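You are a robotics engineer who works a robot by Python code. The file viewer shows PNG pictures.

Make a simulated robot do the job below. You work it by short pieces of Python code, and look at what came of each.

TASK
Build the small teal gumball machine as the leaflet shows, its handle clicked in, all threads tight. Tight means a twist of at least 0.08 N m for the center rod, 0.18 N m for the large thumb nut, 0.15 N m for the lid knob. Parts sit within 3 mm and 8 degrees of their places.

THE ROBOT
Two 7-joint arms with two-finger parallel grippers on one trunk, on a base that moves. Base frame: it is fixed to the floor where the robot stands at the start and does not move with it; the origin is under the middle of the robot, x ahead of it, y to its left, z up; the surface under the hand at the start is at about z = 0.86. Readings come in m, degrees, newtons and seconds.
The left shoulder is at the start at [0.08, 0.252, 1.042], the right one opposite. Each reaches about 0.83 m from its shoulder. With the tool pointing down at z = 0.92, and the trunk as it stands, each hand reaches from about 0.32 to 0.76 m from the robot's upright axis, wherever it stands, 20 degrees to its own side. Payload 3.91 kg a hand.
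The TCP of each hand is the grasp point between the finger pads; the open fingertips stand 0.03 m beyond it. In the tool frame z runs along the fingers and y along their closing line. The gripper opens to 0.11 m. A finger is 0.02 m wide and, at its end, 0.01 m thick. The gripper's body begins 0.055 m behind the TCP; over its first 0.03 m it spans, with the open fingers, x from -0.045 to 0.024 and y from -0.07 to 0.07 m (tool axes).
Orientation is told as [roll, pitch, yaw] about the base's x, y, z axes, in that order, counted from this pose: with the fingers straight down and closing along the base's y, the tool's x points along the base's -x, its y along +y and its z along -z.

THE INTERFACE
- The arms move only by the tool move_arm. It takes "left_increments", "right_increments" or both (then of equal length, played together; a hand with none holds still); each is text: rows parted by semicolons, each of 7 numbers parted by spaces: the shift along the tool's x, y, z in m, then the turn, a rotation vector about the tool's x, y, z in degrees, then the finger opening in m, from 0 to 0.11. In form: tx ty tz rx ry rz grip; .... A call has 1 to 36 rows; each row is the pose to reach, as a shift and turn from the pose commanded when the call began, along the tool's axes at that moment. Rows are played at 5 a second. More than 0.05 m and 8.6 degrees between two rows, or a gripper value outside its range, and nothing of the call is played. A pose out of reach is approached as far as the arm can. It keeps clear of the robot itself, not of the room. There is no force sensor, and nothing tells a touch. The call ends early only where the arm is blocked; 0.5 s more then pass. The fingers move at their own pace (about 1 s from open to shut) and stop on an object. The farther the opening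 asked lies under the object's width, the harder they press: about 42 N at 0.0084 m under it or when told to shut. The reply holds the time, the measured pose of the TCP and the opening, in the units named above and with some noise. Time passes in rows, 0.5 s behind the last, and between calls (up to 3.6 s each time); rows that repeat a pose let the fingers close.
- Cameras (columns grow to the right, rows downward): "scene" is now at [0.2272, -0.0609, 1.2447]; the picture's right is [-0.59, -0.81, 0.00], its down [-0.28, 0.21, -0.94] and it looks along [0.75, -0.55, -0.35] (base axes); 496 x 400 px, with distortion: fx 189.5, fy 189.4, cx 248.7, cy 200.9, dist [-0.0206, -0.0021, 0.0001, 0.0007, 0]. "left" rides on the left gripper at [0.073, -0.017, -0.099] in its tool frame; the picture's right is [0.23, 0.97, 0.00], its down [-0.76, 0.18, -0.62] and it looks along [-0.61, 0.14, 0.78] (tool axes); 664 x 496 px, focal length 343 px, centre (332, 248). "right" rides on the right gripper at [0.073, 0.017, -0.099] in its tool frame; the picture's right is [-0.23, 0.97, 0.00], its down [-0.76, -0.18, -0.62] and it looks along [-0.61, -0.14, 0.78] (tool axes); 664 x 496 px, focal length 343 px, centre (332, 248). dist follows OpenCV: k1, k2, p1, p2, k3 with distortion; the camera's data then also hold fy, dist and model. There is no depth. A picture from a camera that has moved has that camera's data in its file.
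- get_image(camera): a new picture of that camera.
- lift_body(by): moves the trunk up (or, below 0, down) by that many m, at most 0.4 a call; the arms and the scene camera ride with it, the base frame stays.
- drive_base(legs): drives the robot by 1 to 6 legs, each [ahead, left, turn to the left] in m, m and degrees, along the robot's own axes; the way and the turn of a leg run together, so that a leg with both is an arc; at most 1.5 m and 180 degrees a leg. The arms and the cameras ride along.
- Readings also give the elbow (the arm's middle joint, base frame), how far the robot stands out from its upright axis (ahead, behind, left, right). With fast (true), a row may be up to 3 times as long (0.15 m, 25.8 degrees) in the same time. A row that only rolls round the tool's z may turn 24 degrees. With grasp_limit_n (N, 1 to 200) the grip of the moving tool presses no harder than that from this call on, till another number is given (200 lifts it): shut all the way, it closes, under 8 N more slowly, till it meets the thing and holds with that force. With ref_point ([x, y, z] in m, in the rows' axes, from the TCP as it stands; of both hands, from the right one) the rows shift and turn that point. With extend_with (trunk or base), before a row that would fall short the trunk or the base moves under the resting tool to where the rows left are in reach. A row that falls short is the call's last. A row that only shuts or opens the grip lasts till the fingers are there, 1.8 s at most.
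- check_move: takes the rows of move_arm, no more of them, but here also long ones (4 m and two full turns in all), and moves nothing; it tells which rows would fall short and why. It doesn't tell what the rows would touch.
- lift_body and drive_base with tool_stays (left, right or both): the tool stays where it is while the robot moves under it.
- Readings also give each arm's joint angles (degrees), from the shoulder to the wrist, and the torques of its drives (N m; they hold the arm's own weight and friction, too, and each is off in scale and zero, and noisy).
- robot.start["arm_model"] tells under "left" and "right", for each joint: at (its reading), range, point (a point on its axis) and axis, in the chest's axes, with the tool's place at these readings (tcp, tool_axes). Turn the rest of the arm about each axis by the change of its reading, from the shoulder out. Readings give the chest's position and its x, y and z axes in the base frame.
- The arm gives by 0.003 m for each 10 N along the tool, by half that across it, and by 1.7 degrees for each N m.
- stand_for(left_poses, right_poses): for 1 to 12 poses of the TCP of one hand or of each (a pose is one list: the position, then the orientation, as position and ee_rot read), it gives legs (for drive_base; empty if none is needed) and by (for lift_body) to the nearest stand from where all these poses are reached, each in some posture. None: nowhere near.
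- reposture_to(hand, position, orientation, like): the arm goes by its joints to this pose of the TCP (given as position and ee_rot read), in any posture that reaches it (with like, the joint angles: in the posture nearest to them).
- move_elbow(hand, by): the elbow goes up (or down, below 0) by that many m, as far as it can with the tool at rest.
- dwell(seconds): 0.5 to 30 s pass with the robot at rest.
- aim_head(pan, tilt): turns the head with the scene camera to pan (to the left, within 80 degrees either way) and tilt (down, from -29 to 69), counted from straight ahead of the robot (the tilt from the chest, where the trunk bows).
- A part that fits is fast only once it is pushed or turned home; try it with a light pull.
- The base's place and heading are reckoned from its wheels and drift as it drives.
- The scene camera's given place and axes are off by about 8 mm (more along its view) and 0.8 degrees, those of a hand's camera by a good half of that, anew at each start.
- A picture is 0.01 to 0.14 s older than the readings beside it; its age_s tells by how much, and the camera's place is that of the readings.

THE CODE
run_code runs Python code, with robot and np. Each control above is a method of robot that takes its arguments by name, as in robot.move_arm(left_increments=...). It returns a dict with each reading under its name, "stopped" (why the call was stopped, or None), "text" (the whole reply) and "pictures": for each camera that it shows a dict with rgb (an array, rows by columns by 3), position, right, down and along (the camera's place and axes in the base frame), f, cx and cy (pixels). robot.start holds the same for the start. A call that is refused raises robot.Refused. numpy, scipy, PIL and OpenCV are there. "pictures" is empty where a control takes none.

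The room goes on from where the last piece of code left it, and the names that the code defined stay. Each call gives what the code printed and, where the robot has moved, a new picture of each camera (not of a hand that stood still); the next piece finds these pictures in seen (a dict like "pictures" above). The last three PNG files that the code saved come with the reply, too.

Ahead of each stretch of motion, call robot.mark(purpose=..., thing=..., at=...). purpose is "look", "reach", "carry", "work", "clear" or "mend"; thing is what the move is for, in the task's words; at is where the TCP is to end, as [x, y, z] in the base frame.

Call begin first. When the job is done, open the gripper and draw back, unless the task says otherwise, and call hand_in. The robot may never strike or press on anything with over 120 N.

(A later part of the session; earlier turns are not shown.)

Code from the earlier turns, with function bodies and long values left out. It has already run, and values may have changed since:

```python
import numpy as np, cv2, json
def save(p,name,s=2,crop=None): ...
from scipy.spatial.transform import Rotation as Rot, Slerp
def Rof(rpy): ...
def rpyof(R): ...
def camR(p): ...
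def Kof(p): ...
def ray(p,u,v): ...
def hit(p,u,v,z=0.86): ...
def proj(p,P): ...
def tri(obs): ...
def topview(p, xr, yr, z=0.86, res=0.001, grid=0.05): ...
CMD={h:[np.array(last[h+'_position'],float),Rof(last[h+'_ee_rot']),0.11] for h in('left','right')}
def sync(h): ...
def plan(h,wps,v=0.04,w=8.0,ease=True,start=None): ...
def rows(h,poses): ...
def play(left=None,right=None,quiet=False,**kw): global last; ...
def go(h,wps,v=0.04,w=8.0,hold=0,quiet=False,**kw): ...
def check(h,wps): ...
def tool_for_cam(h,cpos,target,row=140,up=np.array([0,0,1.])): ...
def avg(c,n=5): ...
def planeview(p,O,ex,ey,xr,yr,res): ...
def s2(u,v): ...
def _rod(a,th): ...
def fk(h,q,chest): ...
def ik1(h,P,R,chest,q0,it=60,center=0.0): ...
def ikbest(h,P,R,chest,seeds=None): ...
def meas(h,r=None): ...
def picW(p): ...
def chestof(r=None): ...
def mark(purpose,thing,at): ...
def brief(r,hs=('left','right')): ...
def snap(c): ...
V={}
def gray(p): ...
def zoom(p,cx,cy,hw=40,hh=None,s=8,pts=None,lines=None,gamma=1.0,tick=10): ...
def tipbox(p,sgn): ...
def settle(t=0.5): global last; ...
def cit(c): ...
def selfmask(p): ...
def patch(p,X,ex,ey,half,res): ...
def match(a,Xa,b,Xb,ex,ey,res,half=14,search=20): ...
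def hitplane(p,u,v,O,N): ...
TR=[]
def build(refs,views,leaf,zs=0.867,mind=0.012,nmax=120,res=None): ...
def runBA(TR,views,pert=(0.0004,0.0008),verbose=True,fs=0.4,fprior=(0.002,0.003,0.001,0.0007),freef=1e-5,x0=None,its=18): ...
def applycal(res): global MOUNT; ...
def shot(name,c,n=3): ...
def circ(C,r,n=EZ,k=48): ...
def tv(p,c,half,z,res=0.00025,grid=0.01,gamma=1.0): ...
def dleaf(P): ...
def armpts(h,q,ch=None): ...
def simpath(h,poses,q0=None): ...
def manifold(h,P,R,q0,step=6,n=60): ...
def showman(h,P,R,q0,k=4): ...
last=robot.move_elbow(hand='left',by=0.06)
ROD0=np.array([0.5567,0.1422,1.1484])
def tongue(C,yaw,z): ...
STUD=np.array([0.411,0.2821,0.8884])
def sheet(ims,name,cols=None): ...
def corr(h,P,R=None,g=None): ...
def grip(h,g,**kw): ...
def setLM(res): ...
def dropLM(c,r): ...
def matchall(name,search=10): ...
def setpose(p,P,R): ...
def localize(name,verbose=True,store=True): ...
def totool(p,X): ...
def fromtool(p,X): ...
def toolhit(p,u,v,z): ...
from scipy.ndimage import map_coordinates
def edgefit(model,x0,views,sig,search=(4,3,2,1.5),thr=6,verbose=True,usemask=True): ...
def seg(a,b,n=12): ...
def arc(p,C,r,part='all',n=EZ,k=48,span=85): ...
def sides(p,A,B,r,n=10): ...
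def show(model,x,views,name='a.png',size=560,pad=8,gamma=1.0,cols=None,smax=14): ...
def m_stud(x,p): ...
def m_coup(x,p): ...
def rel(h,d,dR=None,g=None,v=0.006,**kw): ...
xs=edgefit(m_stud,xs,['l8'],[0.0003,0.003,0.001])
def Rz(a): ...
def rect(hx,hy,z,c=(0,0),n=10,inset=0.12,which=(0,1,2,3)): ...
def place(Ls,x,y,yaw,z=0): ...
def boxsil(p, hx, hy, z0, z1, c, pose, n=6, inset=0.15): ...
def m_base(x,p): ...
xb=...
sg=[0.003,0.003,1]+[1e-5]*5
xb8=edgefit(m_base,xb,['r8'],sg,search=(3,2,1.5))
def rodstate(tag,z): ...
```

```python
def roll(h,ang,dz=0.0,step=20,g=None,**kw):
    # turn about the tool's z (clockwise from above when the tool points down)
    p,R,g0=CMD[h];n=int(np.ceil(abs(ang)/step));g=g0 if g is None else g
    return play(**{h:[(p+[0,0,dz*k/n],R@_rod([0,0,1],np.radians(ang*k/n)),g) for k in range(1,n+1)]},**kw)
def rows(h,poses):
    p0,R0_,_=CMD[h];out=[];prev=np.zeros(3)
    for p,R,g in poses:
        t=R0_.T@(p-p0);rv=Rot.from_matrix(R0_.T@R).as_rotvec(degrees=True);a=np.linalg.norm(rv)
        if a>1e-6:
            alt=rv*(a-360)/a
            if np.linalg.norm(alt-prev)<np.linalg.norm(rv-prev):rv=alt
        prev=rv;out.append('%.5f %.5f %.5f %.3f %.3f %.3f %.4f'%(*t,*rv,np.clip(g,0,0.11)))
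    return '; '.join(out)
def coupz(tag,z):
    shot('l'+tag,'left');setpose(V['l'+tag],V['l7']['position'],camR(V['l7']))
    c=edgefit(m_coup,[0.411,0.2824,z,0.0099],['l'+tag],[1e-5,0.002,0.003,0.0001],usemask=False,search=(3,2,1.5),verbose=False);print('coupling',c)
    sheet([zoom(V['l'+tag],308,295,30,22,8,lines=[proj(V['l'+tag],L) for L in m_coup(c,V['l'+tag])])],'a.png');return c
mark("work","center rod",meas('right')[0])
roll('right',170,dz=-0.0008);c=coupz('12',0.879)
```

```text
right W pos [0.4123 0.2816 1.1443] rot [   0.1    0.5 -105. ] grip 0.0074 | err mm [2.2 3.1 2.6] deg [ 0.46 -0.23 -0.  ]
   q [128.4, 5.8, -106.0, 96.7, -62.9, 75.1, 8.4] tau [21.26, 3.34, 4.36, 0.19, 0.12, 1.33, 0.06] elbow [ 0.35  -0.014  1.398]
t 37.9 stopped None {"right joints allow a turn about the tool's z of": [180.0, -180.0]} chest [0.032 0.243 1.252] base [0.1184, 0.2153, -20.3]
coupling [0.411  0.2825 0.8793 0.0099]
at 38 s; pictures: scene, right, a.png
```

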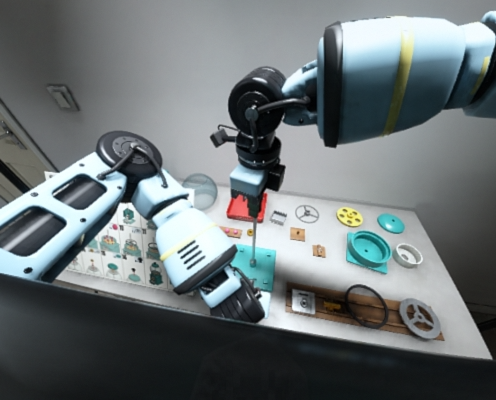

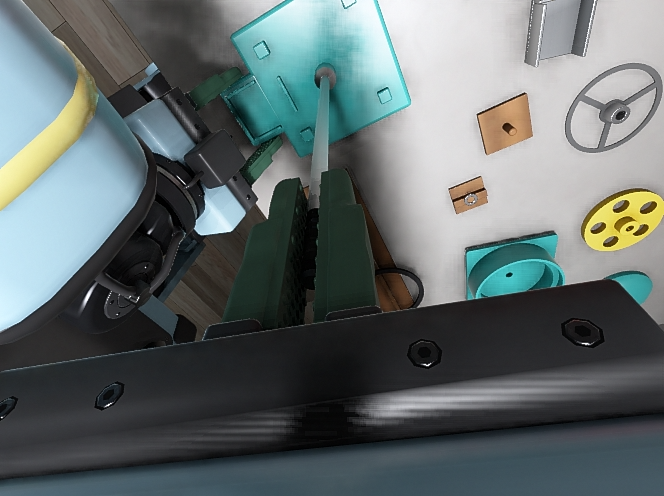

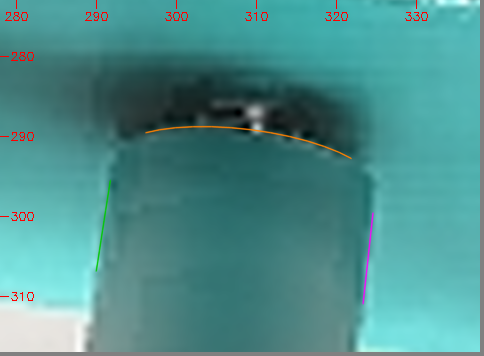

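```python
shot('r12','right');localize('r12')
def wrench(h,r=None):
    r=r or last;P,R,pts,axs=fk(h,r[h+'_joint angles'],chestof(r));return axs[4:].round(2)
print(wrench('right'))
p,R,g=CMD['right'];n=8
play(right=[(p+np.array([0.0003,0.001,-0.0004])*k/n,R@_rod([0,0,1],np.radians(160*k/n)),g) for k in range(1,n+1)])
c=coupz('13',0.8788);shot('r13','right');localize('r13');print(wrench('right'))
```

```text
r12 n 20 in 15 med 0.46 true tcp [0.4111 0.2819 1.145 ] -read mm [-1.2  0.2  0.7] deg [-0.09  0.06 -0.08] sd [0.5 0.5 0.6]
[[ 0.11  0.96 -0.25]
 [-0.99  0.12 -0.  ]
 [ 0.    0.01 -1.  ]]
right W pos [0.4124 0.2804 1.1441] rot [ 0.1 -0.2 94.8] grip 0.0074 | err mm [2.  0.9 2.8] deg [ 0.19  0.12 -0.2 ]
   q [151.6, -6.4, -131.2, 97.1, -30.5, 54.8, 147.5] tau [18.86, 5.72, 3.27, -1.96, 0.03, -0.06, -0.01] elbow [0.272 0.047 1.487]
t 39.9 stopped None {"right joints allow a turn about the tool's z of": [10.0, -340.0]} chest [0.033 0.243 1.25 ] base [0.1183, 0.2153, -20.3]
coupling [0.411  0.2824 0.8789 0.0099]
r13 n 13 in 10 med 0.87 true tcp [0.4122 0.2813 1.1444] -read mm [-0.2  1.   0.3] deg [0.07 0.01 0.06] sd [0.6 0.6 0.7]
[[ 0.38  0.73 -0.57]
 [-0.89  0.46  0.  ]
 [-0.    0.01 -1.  ]]
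at 40 s; pictures: scene, right, a.png
```

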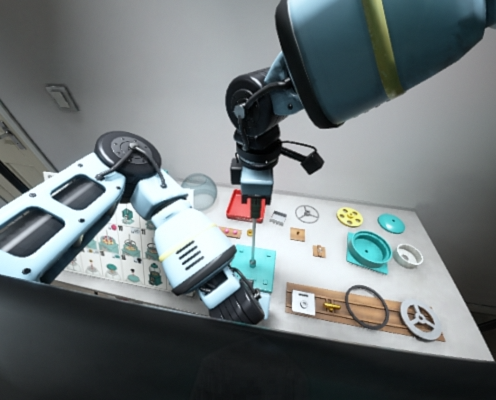

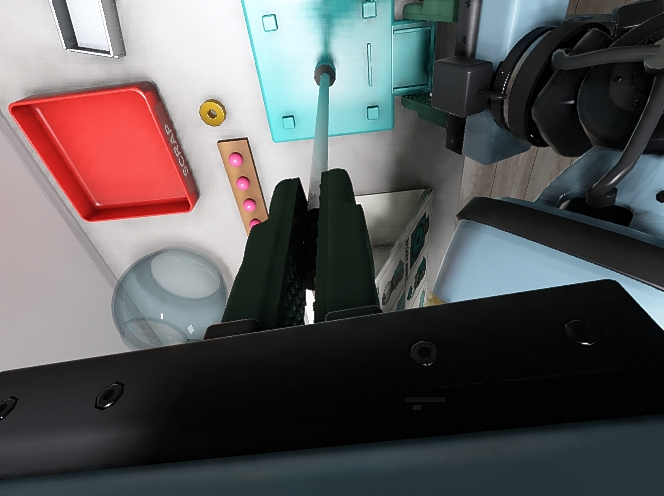

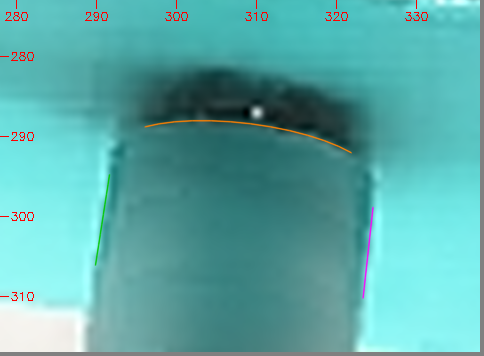

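```python
mark("work","center rod",meas('right')[0])
p,R,g=CMD['right'];n=15
play(right=[(p,R,0.02)]+[(p,R@_rod([0,0,1],np.radians(-330*k/n)),0.02) for k in range(1,n+1)])
def m_rodtop(x,p):
    B=np.array([x[0],x[1],x[2]]);return sides(p,B-[0,0,0.003],B-[0,0,0.02],x[3],12)+[arc(p,B-[0,0,0.0005],x[3]-0.0003,'far',span=70)]
shot('r14','right');localize('r14')
xr=edgefit(m_rodtop,[0.411,0.2823,1.162,0.0038],['r14'],[0.002,0.002,0.0005,0.0003],usemask=False,search=(6,4,2,1.5),thr=3);print('rod top in tool',totool(V['r14'],xr[:3]));show(m_rodtop,xr,['r14'],size=400,gamma=0.6);
```

```text
right W pos [0.4109 0.2813 1.1416] rot [ 0.1 -0.2 64.8] grip 0.0202 | err mm [0.5 1.8 0.3] deg [ 0.22  0.01 -0.2 ]
   q [113.6, 7.8, -90.3, 96.7, -76.7, 89.8, -156.1] tau [24.02, 1.99, 7.5, 0.89, 0.0, 0.12, 0.0] elbow [ 0.377 -0.026  1.325]
t 44.0 stopped None {"right joints allow a turn about the tool's z of": [350.0, -10.0]} chest [0.032 0.242 1.252] base [0.1183, 0.2153, -20.3]
r14 n 9 in 6 med 0.67 true tcp [0.4105 0.2818 1.1422] -read mm [-0.3  0.5  0.6] deg [ 0.07 -0.02  0.02] sd [0.5 0.5 0.5]
fit [0.4119 0.2817 1.162  0.004 ] +- [0.0003 0.0004 0.0005 0.    ] n 42 / 42 med 0.2
rod top in tool [[-0.0006 -0.0012 -0.0198]]
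at 44 s; pictures: scene, right, a.png
```

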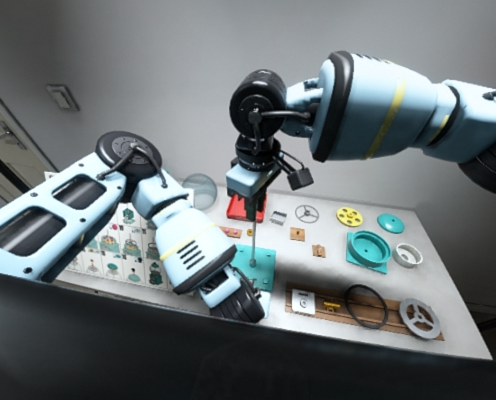

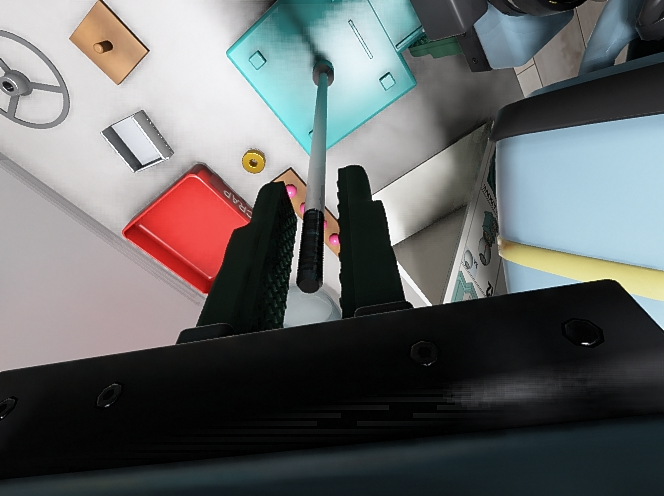

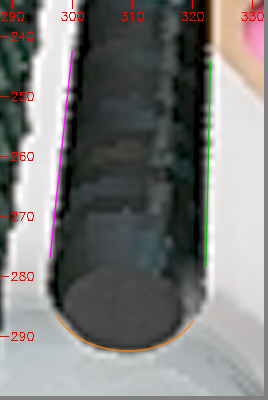

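```python
def stroke(h,ang,dz,d0=(0,0,0),step=21,**kw):
    p,R,g=CMD[h];p=p+np.array(d0);play(**{h:[(p,R,0.0)]},quiet=True,**kw);w=last[h+'_grip_width'];print('grip',w)
    return roll(h,ang,dz,step)
stroke('right',330,-0.0012,(0.0007,-0.0002,0))
c=coupz('15',0.8778)
```

```text
grip 0.0076
right W pos [0.4117 0.2805 1.14  ] rot [ 0.  -0.2 94.8] grip 0.0075 | err mm [ 0.6  1.2 -0.1] deg [ 0.2   0.02 -0.2 ]
   q [148.9, -6.7, -131.2, 96.3, -31.9, 54.7, 148.4] tau [20.12, 8.53, 3.53, -3.28, -0.3, 0.23, -0.07] elbow [0.281 0.049 1.486]
t 48.8 stopped None {"right joints allow a turn about the tool's z of": [20.0, -340.0]} chest [0.029 0.242 1.253] base [0.1184, 0.2153, -20.3]
coupling [0.411  0.2824 0.8778 0.0099]
at 49 s; pictures: scene, right, a.png
```

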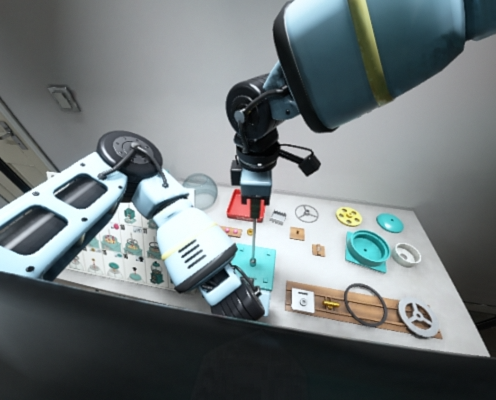

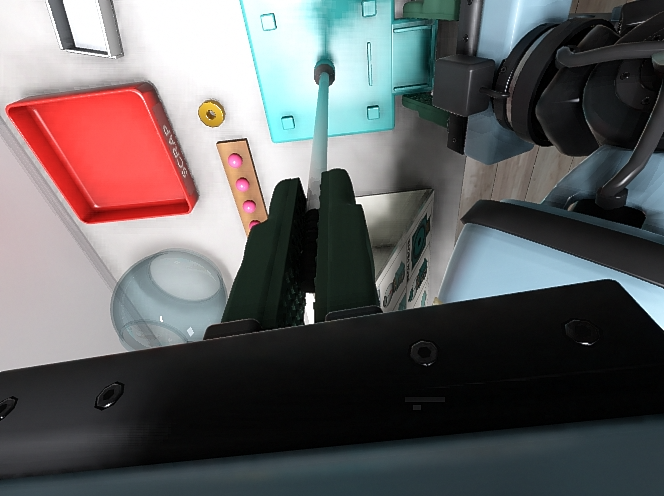

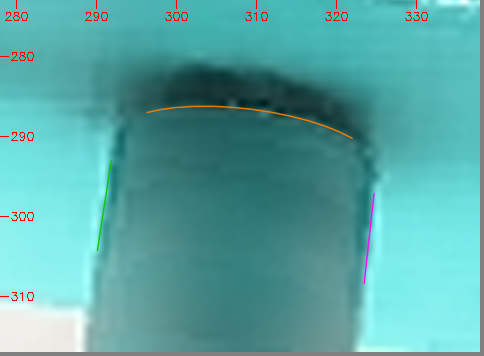

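```python
def windback(h,ang,g,step=22,quiet=True):
    p,R,_=CMD[h];n=int(np.ceil(ang/step))
    return play(**{h:[(p,R,g)]+[(p,R@_rod([0,0,1],np.radians(-ang*k/n)),g) for k in range(1,n+1)]},quiet=quiet)
windback('right',330,0.02);stroke('right',330,-0.0012);c=coupz('16',0.8767)
```

```text
grip 0.0072
right W pos [0.4111 0.2806 1.1404] rot [ 0.  -0.2 94.9] grip 0.0072 | err mm [0.  1.3 1.5] deg [ 0.2   0.02 -0.1 ]
   q [147.7, -5.4, -129.8, 96.6, -34.4, 55.4, 150.0] tau [21.61, 7.64, 3.1, -4.07, -0.44, 0.47, 0.04] elbow [0.285 0.041 1.482]
t 57.6 stopped None {"right joints allow a turn about the tool's z of": [30.0, -340.0]} chest [0.03  0.242 1.254] base [0.1184, 0.2153, -20.3]
coupling [0.411  0.2824 0.8753 0.0099]
at 58 s; pictures: scene, a.png
```

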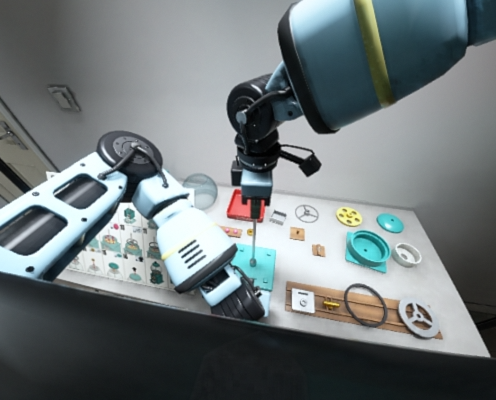

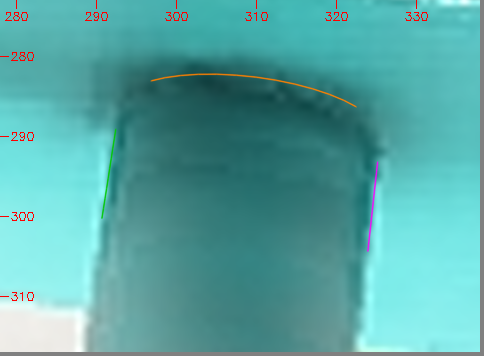

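```python
def tau(h,n=8):
    T=[np.array(last[h+'_joint torques'])]
    for i in range(n-1):T.append(np.array(settle(0.5)[h+'_joint torques']))
    T=np.array(T);print(h,'tau mean',T.mean(0).round(3),'se',(T.std(0)/np.sqrt(n)).round(3),'j7',T[:,6]);return T.mean(0)
tau('right',6)
def colprof(n):
    p=V[n];zs=np.arange(0.872,0.8835,0.0005);return [int(np.mean([map_coordinates(p['rgb'][...,1].astype(float),proj(p,arc(p,[0.411,0.2824,z],0.0099,'near',span=30))[:,::-1].T,order=1)])) for z in zs]
print(np.round(np.arange(0.872,0.8835,0.0005)*1e4-8700).astype(int).tolist())
for n in('l11','l12','l13','l15','l16'):print(n,colprof(n))
```

```text
right tau mean [21.64   8.595  2.92  -3.625 -0.525  0.273 -0.   ] se [0.08  0.191 0.066 0.143 0.021 0.037 0.013] j7 [ 0.04 -0.01  0.   -0.05  0.04 -0.02]
[20, 25, 30, 35, 40, 45, 50, 55, 60, 65, 70, 75, 80, 85, 90, 95, 100, 105, 110, 115, 120, 125, 130]
l11 [154, 149, 144, 135, 123, 111, 95, 84, 72, 59, 54, 55, 48, 46, 57, 50, 76, 92, 93, 95, 97, 96, 98]
l12 [159, 155, 150, 140, 127, 116, 97, 82, 67, 56, 52, 55, 50, 47, 63, 84, 94, 94, 96, 98, 99, 99, 101]
l13 [182, 179, 175, 168, 159, 146, 116, 87, 69, 59, 56, 56, 54, 56, 85, 109, 109, 108, 110, 112, 113, 113, 113]
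l15 [177, 174, 170, 162, 150, 128, 96, 72, 62, 60, 55, 58, 88, 97, 100, 104, 106, 105, 107, 109, 110, 109, 111]
l16 [174, 170, 165, 155, 138, 118, 104, 91, 85, 80, 80, 85, 90, 95, 100, 104, 105, 105, 106, 108, 109, 108, 110]
at 60 s; pictures: scene
```

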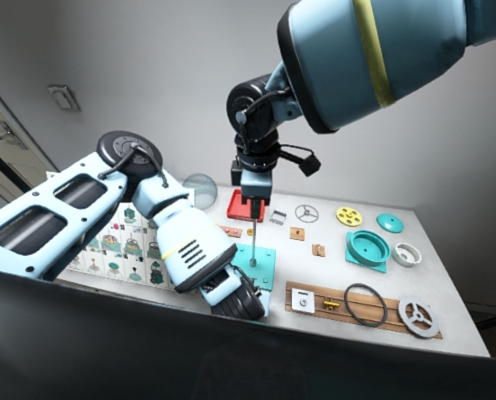

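```python
windback('right',330,0.02)
play(right=[(CMD['right'][0]+[0,0,0.0005],CMD['right'][1],0.0)],quiet=True);print('before',last['right_joint torques'],last['right_grip_width'])
for i in range(3):
    roll('right',110,-0.0004,quiet=True);t7=last['right_joint torques'][6]
    shot('l17%d'%i,'left');setpose(V['l17%d'%i],V['l7']['position'],camR(V['l7']));print(i,last['right_joint torques'],np.round(Rot.from_matrix(meas('right')[1]@CMD['right'][1].T).as_rotvec(degrees=True),2),colprof('l17%d'%i))
    if abs(t7)>0.11:break
tau('right',6)
sheet([zoom(V[n],308,292,24,16,10) for n in('l15','l16','l17%d'%i)],'a.png')
```

```text
before [25.3, 2.03, 6.99, 0.6, -0.13, 0.59, -0.01] 0.0074
0 [23.9, 2.36, 7.18, -0.08, -0.19, -0.07, 0.04] [ 0.   0.  -0.2] [158, 152, 144, 131, 115, 109, 101, 96, 85, 68, 68, 75, 79, 85, 89, 94, 95, 95, 97, 98, 97, 97, 99]
1 [21.74, 3.03, 5.13, -1.24, 0.08, -0.07, -0.01] [ 0.04 -0.09 -0.6 ] [138, 134, 126, 116, 108, 104, 98, 86, 65, 61, 67, 71, 76, 81, 86, 92, 93, 93, 94, 93, 94, 95, 97]
2 [19.74, 6.16, 2.67, -2.45, -0.08, -0.1, 0.02] [ 0.29  0.12 -0.6 ] [178, 175, 166, 158, 153, 148, 146, 93, 68, 77, 82, 87, 92, 97, 102, 107, 108, 108, 108, 109, 111, 111, 113]
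right tau mean [19.232  7.043  3.228 -2.382 -0.08  -0.058 -0.013] se [0.129 0.178 0.118 0.029 0.012 0.017 0.01 ] j7 [ 0.02  0.01 -0.03 -0.05 -0.02 -0.01]
at 73 s; pictures: scene, a.png
```

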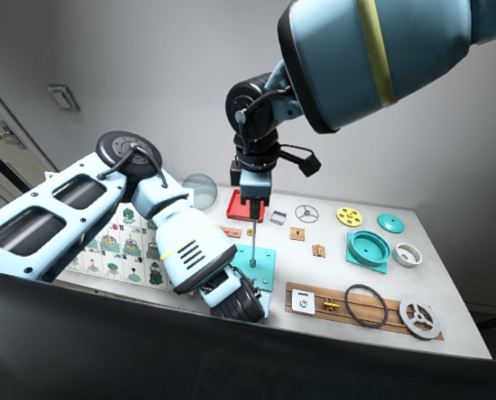

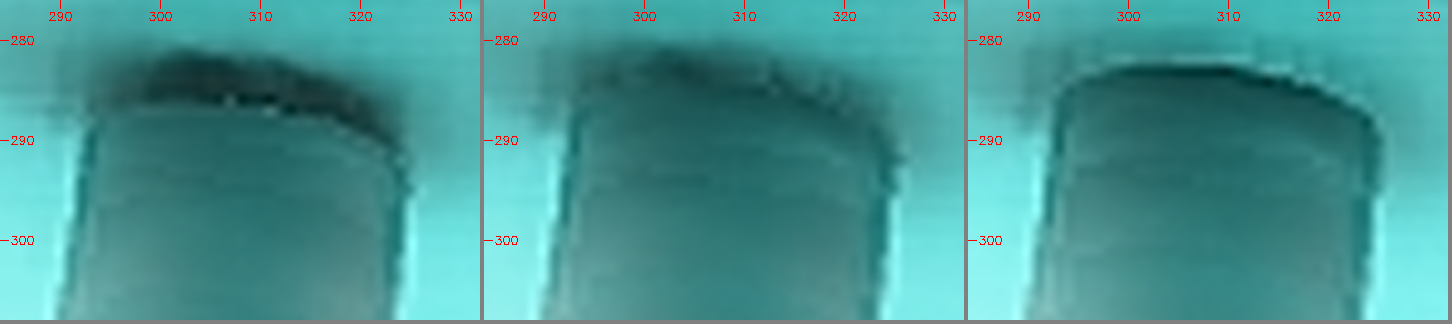

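```python
windback('right',330,0.02)
play(right=[(CMD['right'][0],CMD['right'][1],0.0)],quiet=True);print('before',last['right_joint torques'],last['right_grip_width'])
def edgez(n):
    p=V[n];zs=np.arange(0.873,0.879,0.0001);pr=np.array([np.mean(map_coordinates(p['rgb'][...,1].astype(float),proj(p,arc(p,[0.411,0.2824,z],0.0099,'near',span=50))[:,::-1].T,order=3)) for z in zs]);g=np.gradient(pr);return round(zs[g.argmin()],4)
print(edgez('l171'),edgez('l172'))
for i in range(2):
    roll('right',90,-0.0003,quiet=True);t7=last['right_joint torques'][6]
    shot('l18%d'%i,'left');setpose(V['l18%d'%i],V['l7']['position'],camR(V['l7']));print(i,last['right_joint torques'],np.round(Rot.from_matrix(meas('right')[1]@CMD['right'][1].T).as_rotvec(degrees=True),2),edgez('l18%d'%i))
    if abs(t7)>0.11:break
tau('right',6)
sheet([zoom(V[n],308,292,24,16,10) for n in('l172','l180','l18%d'%i)],'a.png')
```

```text
before [24.87, 1.19, 7.54, 1.04, 0.03, -0.09, -0.01] 0.0074
0.8757 0.8754
0 [24.93, 4.91, 6.31, 0.09, -0.19, 0.48, -0.02] [ 0.   0.  -0.2] 0.8751
1 [22.61, 3.2, 5.76, -0.28, -0.1, -0.26, 0.1] [ 0.22  0.01 -0.2 ] 0.875
right tau mean [22.23   3.185  5.975 -0.662 -0.078 -0.17   0.033] se [0.087 0.058 0.083 0.075 0.006 0.018 0.017] j7 [ 0.1  -0.03  0.    0.02  0.06  0.05]
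at 83 s; pictures: scene, right, a.png
```

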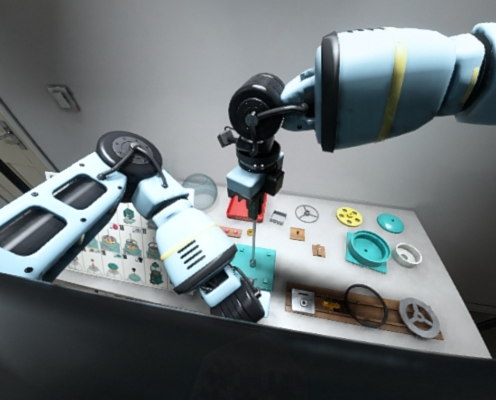

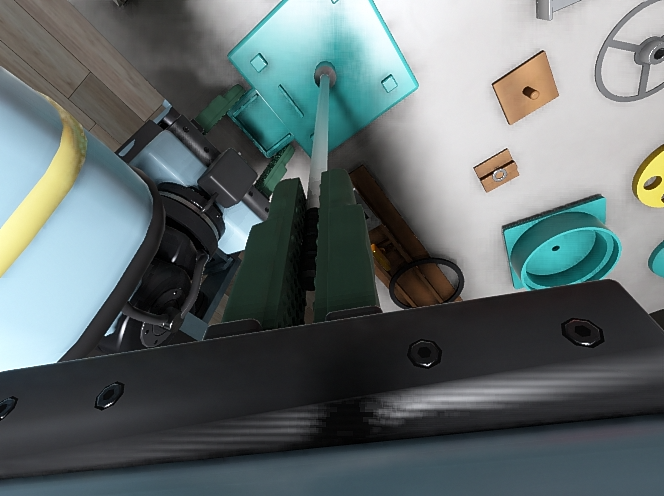

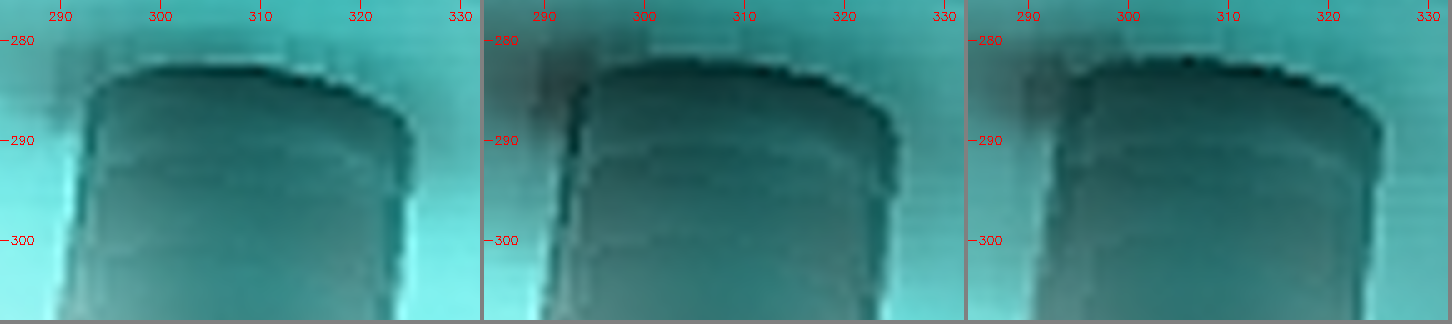

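```python
play(right=[(CMD['right'][0],CMD['right'][1],0.0)],quiet=True,grasp_limit_n=34);print('before',last['right_joint torques'],last['right_grip_width'])
for i in range(3):
    roll('right',22,0,step=22,quiet=True)
    shot('l19','left');setpose(V['l19'],V['l7']['position'],camR(V['l7']));print(i,last['right_joint torques'],np.round(Rot.from_matrix(meas('right')[1]@CMD['right'][1].T).as_rotvec(degrees=True),2),edgez('l19'))
tau('right',4);brief(last)
```

```text
before [22.35, 3.02, 6.31, -0.97, -0.04, -0.15, -0.06] 0.0073
0 [23.34, 4.09, 5.16, -1.89, -0.65, -0.29, 0.02] [ 0.14 -0.15 -0.5 ] 0.875
1 [21.68, 4.26, 5.18, -0.95, 0.09, 0.3, 0.08] [ 0.2  -0.24 -0.2 ] 0.875
2 [22.99, 4.72, 5.29, -1.96, -0.1, 0.01, 0.05] [ 0.   0.1 -0.4] 0.875
right tau mean [22.718  5.33   5.882 -2.132 -0.12  -0.05  -0.02 ] se [0.207 0.181 0.174 0.089 0.008 0.018 0.022] j7 [ 0.05 -0.07 -0.02 -0.04]
left W pos [0.3168 0.2838 0.8949] rot [ -0.1 -25.1  -1.6] grip 0.0637 | err mm [ 0.3  0.4 -0.1] deg [ 0.09 -0.1  -0.06]
   q [99.1, 6.5, -128.1, 128.7, 42.8, -78.5, 134.7] tau [13.55, 0.03, 6.47, 2.4, -0.46, -0.11, 0.01] elbow [0.384 0.507 1.226]
right W pos [0.4122 0.2815 1.1378] rot [  0.   -0.1 178.7] grip 0.0075 | err mm [1.1 2.2 0.2] deg [ 0.   0.1 -0.3]
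   q [135.5, 2.5, -115.1, 96.6, -54.4, 67.2, 79.8] tau [22.84, 5.42, 6.1, -2.09, -0.11, -0.05, -0.04] elbow [0.332 0.002 1.429]
t 86.9 stopped None {} chest [0.031 0.243 1.253] base [0.1184, 0.2153, -20.3]
at 87 s; pictures: scene, right
```

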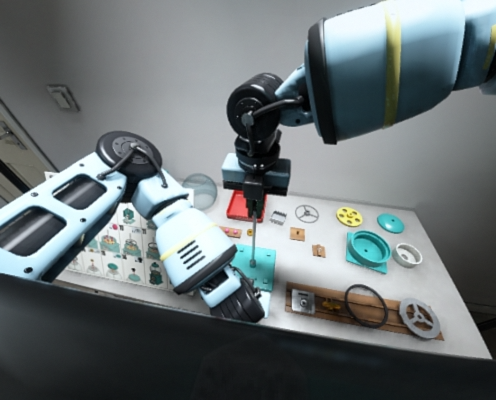

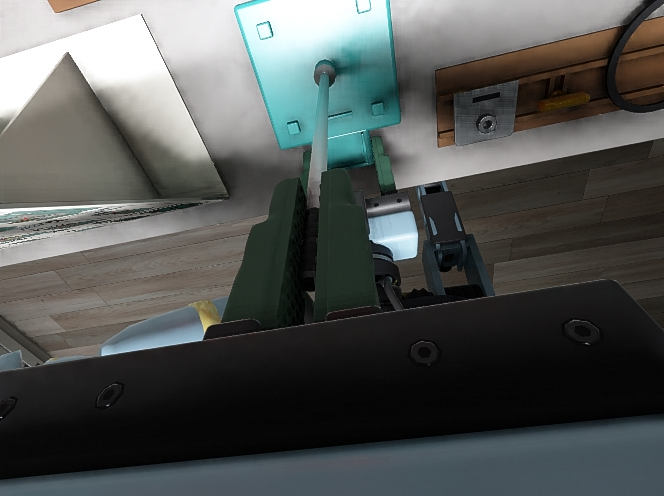

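```python
def topz(n):
    p=V[n];o=[]
    for part in((20,50),(310,340)):
        zs=np.arange(0.893,0.903,0.0001);pr=np.array([np.mean(map_coordinates(p['rgb'].astype(float).mean(2),proj(p,arc(p,[0.411,0.2824,z],0.0099,part,k=120))[:,::-1].T,order=3)) for z in zs]);g=np.abs(np.gradient(pr));k=g.argmax();o.append(round(zs[k],4))
    return o
for n in('l15','l16','l170','l171','l172','l180','l181','l19'):print(n,topz(n))
sheet([zoom(V[n],304,325,24,18,8) for n in('l171','l172','l180','l181','l19')],'a.png',3)
```

```text
l15 [np.float64(0.8997), np.float64(0.8991)]
l16 [np.float64(0.8985), np.float64(0.898)]
l170 [np.float64(0.8984), np.float64(0.8975)]
l171 [np.float64(0.8979), np.float64(0.8971)]
l172 [np.float64(0.8974), np.float64(0.8968)]
l180 [np.float64(0.8972), np.float64(0.8971)]
l181 [np.float64(0.8973), np.float64(0.8964)]
l19 [np.float64(0.8973), np.float64(0.8964)]
at 87 s; pictures: a.png
```

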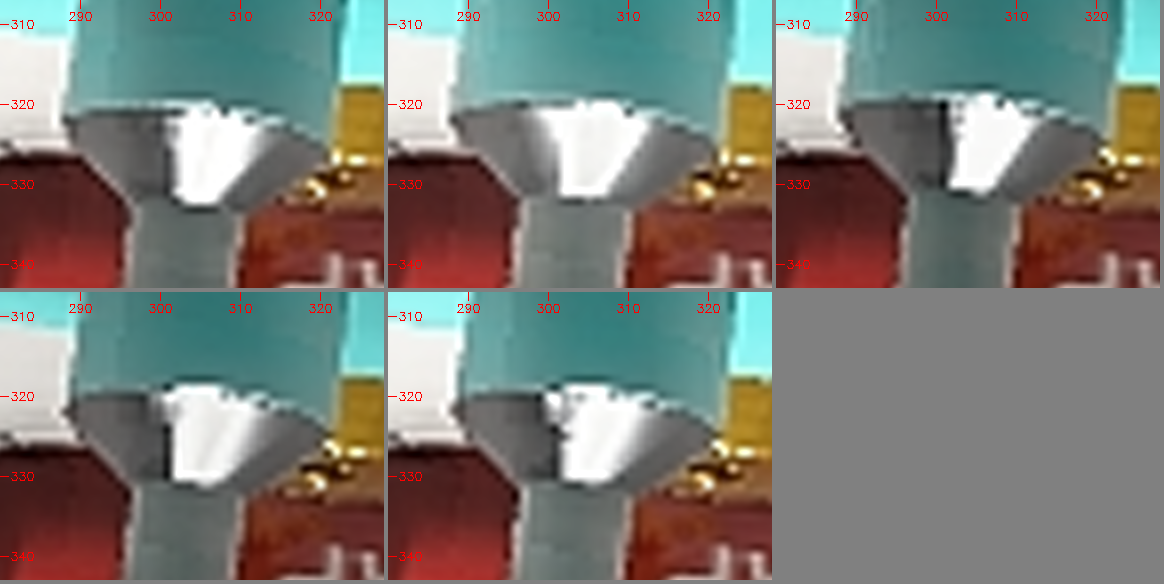

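```python
shot('r20','right');localize('r20')
allv=['pl','pr','L1','L2','L3','l1','l2','l3','r0','r1','r2','r3','r6','r7','r12','r13','r14','r20']
n0=len(TR);build(['r20','r12','r13','r7','r2','r3','l3'],[v for v in allv if v[0]!='L'],False,mind=0.01)
for t in TR[n0:]:
    if np.linalg.norm(t['X'][:2]-ROD0[:2])<0.04 or np.linalg.norm(t['X'][:2]-STUD[:2])<0.025:t['dead']=True
TRb=[t for t in TR if not t.get('dead')];print(len(TRb))
res=runBA(TRb,allv,pert=(0.0005,0.001))
```

```text
r20 few landmarks 0
221
median px 0.215 frac<1 0.87 finger rms 0.46 pose rms mm/deg 0.3 0.033
   left mm [-6.03 -4.7   8.24] +- [0.3 0.7 0.6] deg [-0.44  0.57  0.05] +- [0.08 0.06 0.05] tool [ 0.0707 -0.0229 -0.0894]
   right mm [5.58 0.8  7.4 ] +- [0.2 0.7 0.6] deg [0.18 0.05 0.13] +- [0.06 0.05 0.05] tool [ 0.0671  0.0217 -0.0935]
   finger dx,dz,dw,dy [ 0.1  -1.56 -0.5   0.68] +- [0.52 1.07 0.1  0.32] f -0.0 odo [-5.6 -3. ] -0.66
at 87 s; pictures: none, as the robot has not moved
```

```python
applycal(res);setLM(res)
for n in allv:
    if not V[n].get('pre'):setpose(V[n],V[n]['position'],camR(V[n]))
xb=edgefit(m_base,xb,['l2','pl','l1','r7','r12','r13','r20'],[0.002,0.002,1,0.002,0.001,0.001,0.002,0.001],search=(3,2,1.5))
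def vis(X,names=None,margin=15):
    o=[]
    for n,p in V.items():
        if p['cam']=='scene' or (names and n not in names):continue
        u,v=proj(p,X)[0];p.setdefault('mask',selfmask(p))
        if margin<u<664-margin and margin<v<480 and p['mask'][int(v),int(u)]:
            d=np.array(X)-p['position'];o.append((round(np.linalg.norm(d),2),n,int(np.degrees(np.arccos(-d[2]/np.linalg.norm(d))))))
    return sorted(o)
def look(X,names,r=0.05,size=380,gamma=1.0,name='a.png',cols=None):
    ims=[]
    for n in names:
        p=V[n];u,v=proj(p,X)[0];D=(np.array(X)-p['position'])@p['along'];hw=int(r/D*p['f']);s=max(1,int(round(size/2/hw)));im=zoom(p,u,v,hw,hw,s,gamma=gamma,tick=10 if s>4 else 20);cv2.putText(im,n,(30,im.shape[0]-8),0,0.6,(0,0,255),2);ims.append(im)
    if name:sheet(ims,name,cols)
    return ims
print(vis([0.52,-0.21,0.875],allv));print(vis([0.62,0.215,0.87],allv))
look([0.617,0.215,0.87],['l3','l2','r3','r7','r12','pl'],0.045,480,cols=3)
look([0.512,-0.215,0.875],['pr','r0','r1'],0.055,480,name='b.png');
```

```text
fit [ 0.4119  0.2818 -1.7826  0.0433  0.0048  0.8742  0.8828  0.0657] +- [0.     0.     0.0362 0.     0.0001 0.0001 0.0003 0.    ] n 789 / 1120 med 0.22
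[(np.float64(0.42), 'pr', 32), (np.float64(0.56), 'r2', 42), (np.float64(0.59), 'r1', 39), (np.float64(0.64), 'r0', 30)]
[(np.float64(0.38), 'r3', 21), (np.float64(0.42), 'r6', 19), (np.float64(0.43), 'r12', 29), (np.float64(0.43), 'r13', 31), (np.float64(0.44), 'r2', 18), (np.float64(0.45), 'l2', 54), (np.float64(0.45), 'l3', 73), (np.float64(0.45), 'r14', 35), (np.float64(0.47), 'r7', 33), (np.float64(0.5), 'r1', 20), (np.float64(0.54), 'pl', 48), (np.float64(0.6), 'L3', 72)]
at 87 s; pictures: a.png, b.png
```

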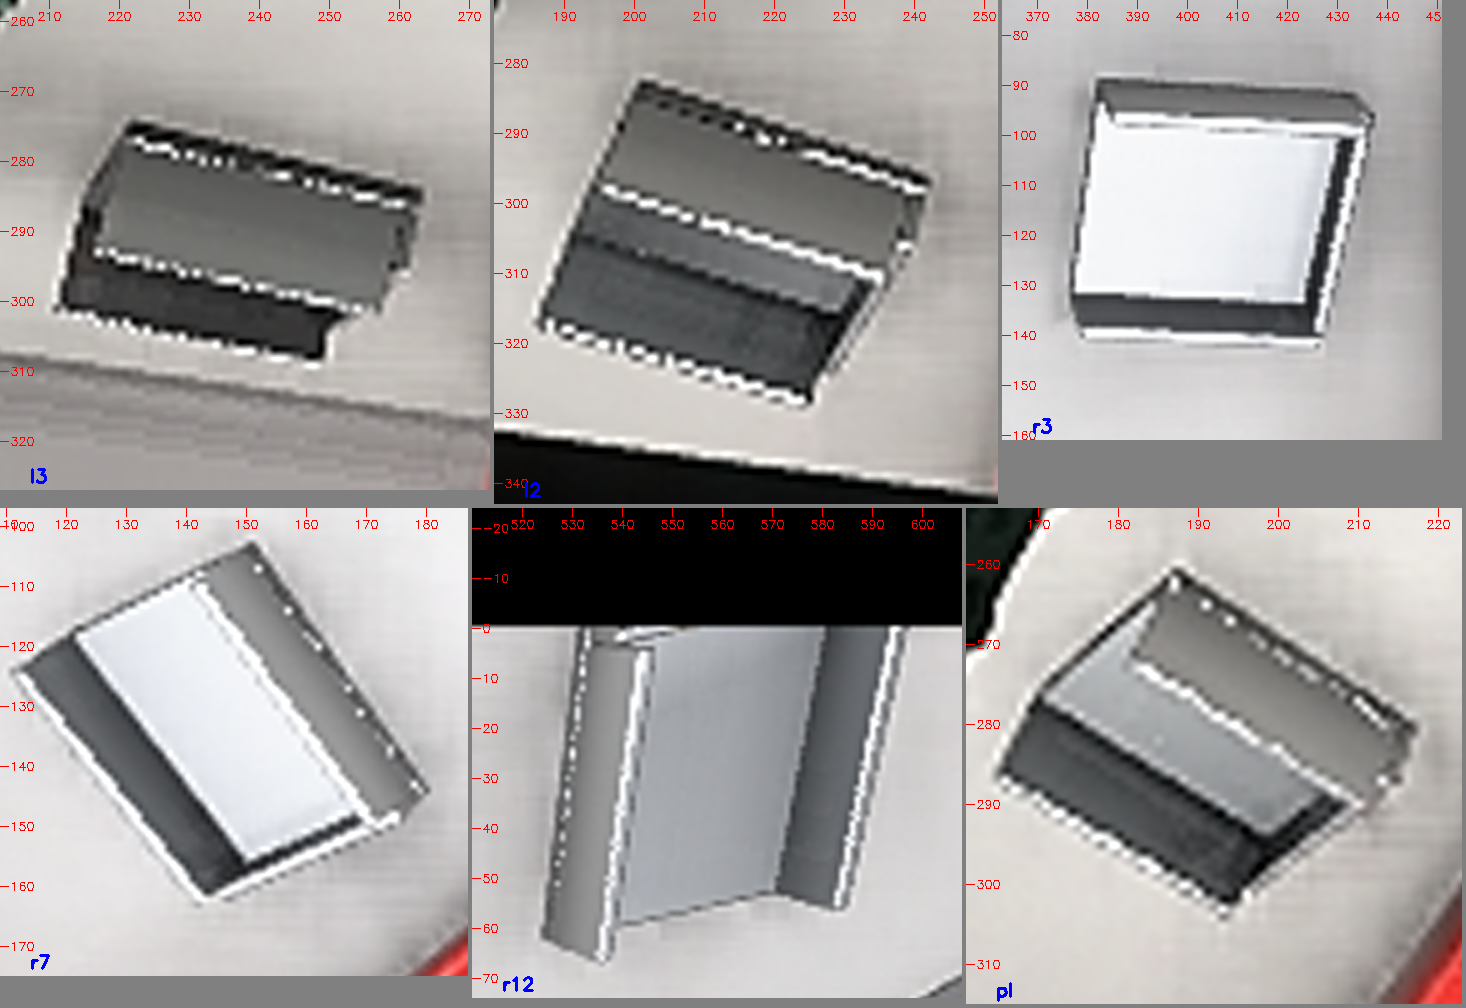

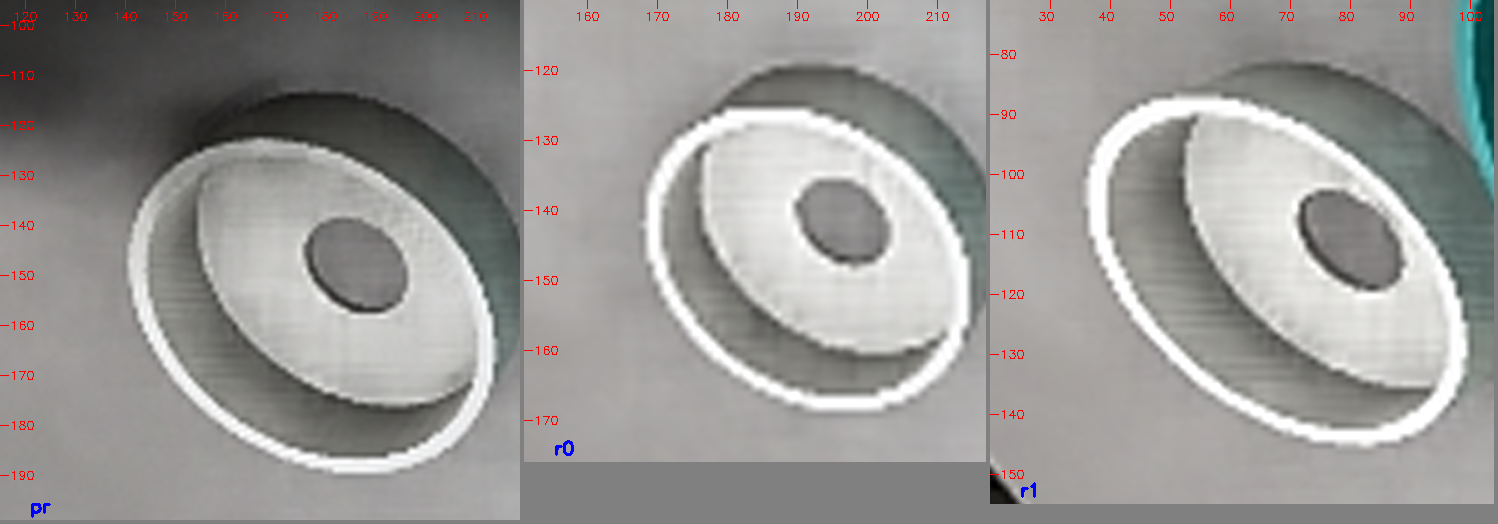

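```python
for nm,o in dict(nb0=[('r3',382,89),('l2',201,282.5),('r7',151,103),('pl',187.3,260.5)],nb1=[('r3',433.5,92),('l2',242.5,296.5),('r7',180.5,144),('pl',217.5,280.5)],nt0=[('r3',385,97.5),('l2',195,297.5),('r7',141.5,110),('pl',182,272.5)],nt1=[('l2',235.5,310),('r7',171,150),('pl',210.5,291)],ft0=[('r3',379,140),('l2',186.5,317.5),('r7',111,124),('pl',164.5,286.5)],ft1=[('r3',427,142),('l2',225,328.5),('r7',143,162.5),('pl',193.5,303.5)]).items():
    X,e=tri([(V[n],u,v) for n,u,v in o]);print(nm,X,np.abs(e).max())
def m_cup(x,p):
    c=np.array([x[0],x[1],0]);return [arc(p,c+[0,0,x[2]],x[3],(70,290)),arc(p,c+[0,0,x[2]],x[4],'all'),arc(p,c+[0,0,0.8603],x[3],'near',span=65),arc(p,c+[0,0,x[5]],x[6],'all',k=24)]
print(tri([(V['pr'],186,148),(V['r0'],196.5,141.5),(V['r1'],80,111)]),tri([(V['pr'],177,156),(V['r0'],191.5,147),(V['r1'],68,116)]))
xcup=edgefit(m_cup,[0.516,-0.222,0.892,0.036,0.0335,0.863,0.0105],['pr','r0','r1'],[0.003]*7,search=(5,3,2,1.5,1))
a=show(m_cup,xcup,['pr'],None,500)
# chute recess on the base plate
def tvp(p,pose,xr,yr,z,res=0.0002,grid=0.005):
    q=dict(p);R=Rz(pose[2]).T;q['position']=R@(p['position']-[pose[0],pose[1],0])
    for k in('right','down','along'):q[k]=R@p[k]
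    return tv(q,(np.mean(xr),np.mean(yr)),((xr[1]-xr[0])/2,(yr[1]-yr[0])/2),z,res,grid)
sheet(a+[tvp(V['l2'],xb,(-0.11,-0.03),(-0.04,0.04),0.879,0.00014),tvp(V['r13'],xb,(-0.11,-0.03),(-0.04,0.04),0.879,0.00014)],'a.png')
```

```text
nb0 [0.5878 0.195  0.86  ] 0.3
nb1 [0.6019 0.2446 0.8602] 0.2
nt0 [0.5897 0.1949 0.8821] 0.5
nt1 [0.6033 0.2409 0.8816] 0.5
ft0 [0.6288 0.1833 0.8829] 0.4
ft1 [0.6417 0.23   0.8827] 0.9
(array([ 0.5171, -0.2002,  0.8619]), [array([0.1, 0.1]), array([-0.1, -0.1]), array([0.1, 0.1])]) (array([ 0.5162, -0.2011,  0.8859]), [array([0.5, 0.2]), array([-0.5, -0.4]), array([0.2, 0.4])])
fit [ 0.517  -0.2187  0.8883  0.0332  0.0307  0.867   0.0121] +- [0.0002 0.0004 0.0007 0.0003 0.0003 0.0008 0.0002] n 65 / 348 med 0.24
at 87 s; pictures: a.png
```

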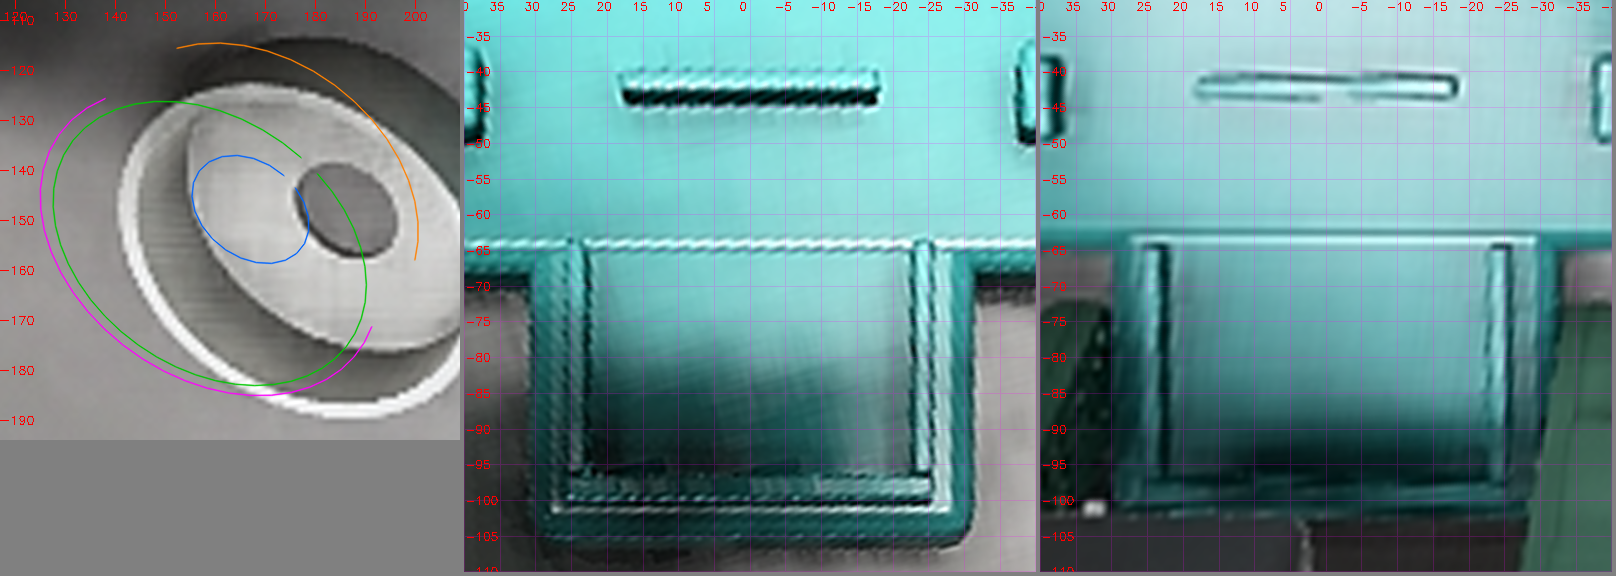

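```python
xcup=edgefit(m_cup,[0.5168,-0.2004,0.887,0.0355,0.033,0.862,0.0105],['pr','r0','r1'],[0.003]*7,search=(3,2,1.5,1))
a=show(m_cup,xcup,['pr'],None,400)
sheet([tv(V['pr'],(0.6,-0.04),(0.14,0.22),0.866,0.0005,0.02)]+a,'a.png')
look([0.53,-0.08,0.885],['pr','r3','r12'],0.085,600,name='b.png')
look([0.335,0.10,0.875],['pl','r20','l3'],0.085,600,name='c.png',gamma=0.7);
```

```text
fit [ 0.5166 -0.1991  0.8862  0.0359  0.0346  0.8637  0.0108] +- [0.0001 0.0002 0.0003 0.0001 0.0001 0.0004 0.0001] n 298 / 348 med 0.3
at 87 s; pictures: a.png, b.png, c.png
```

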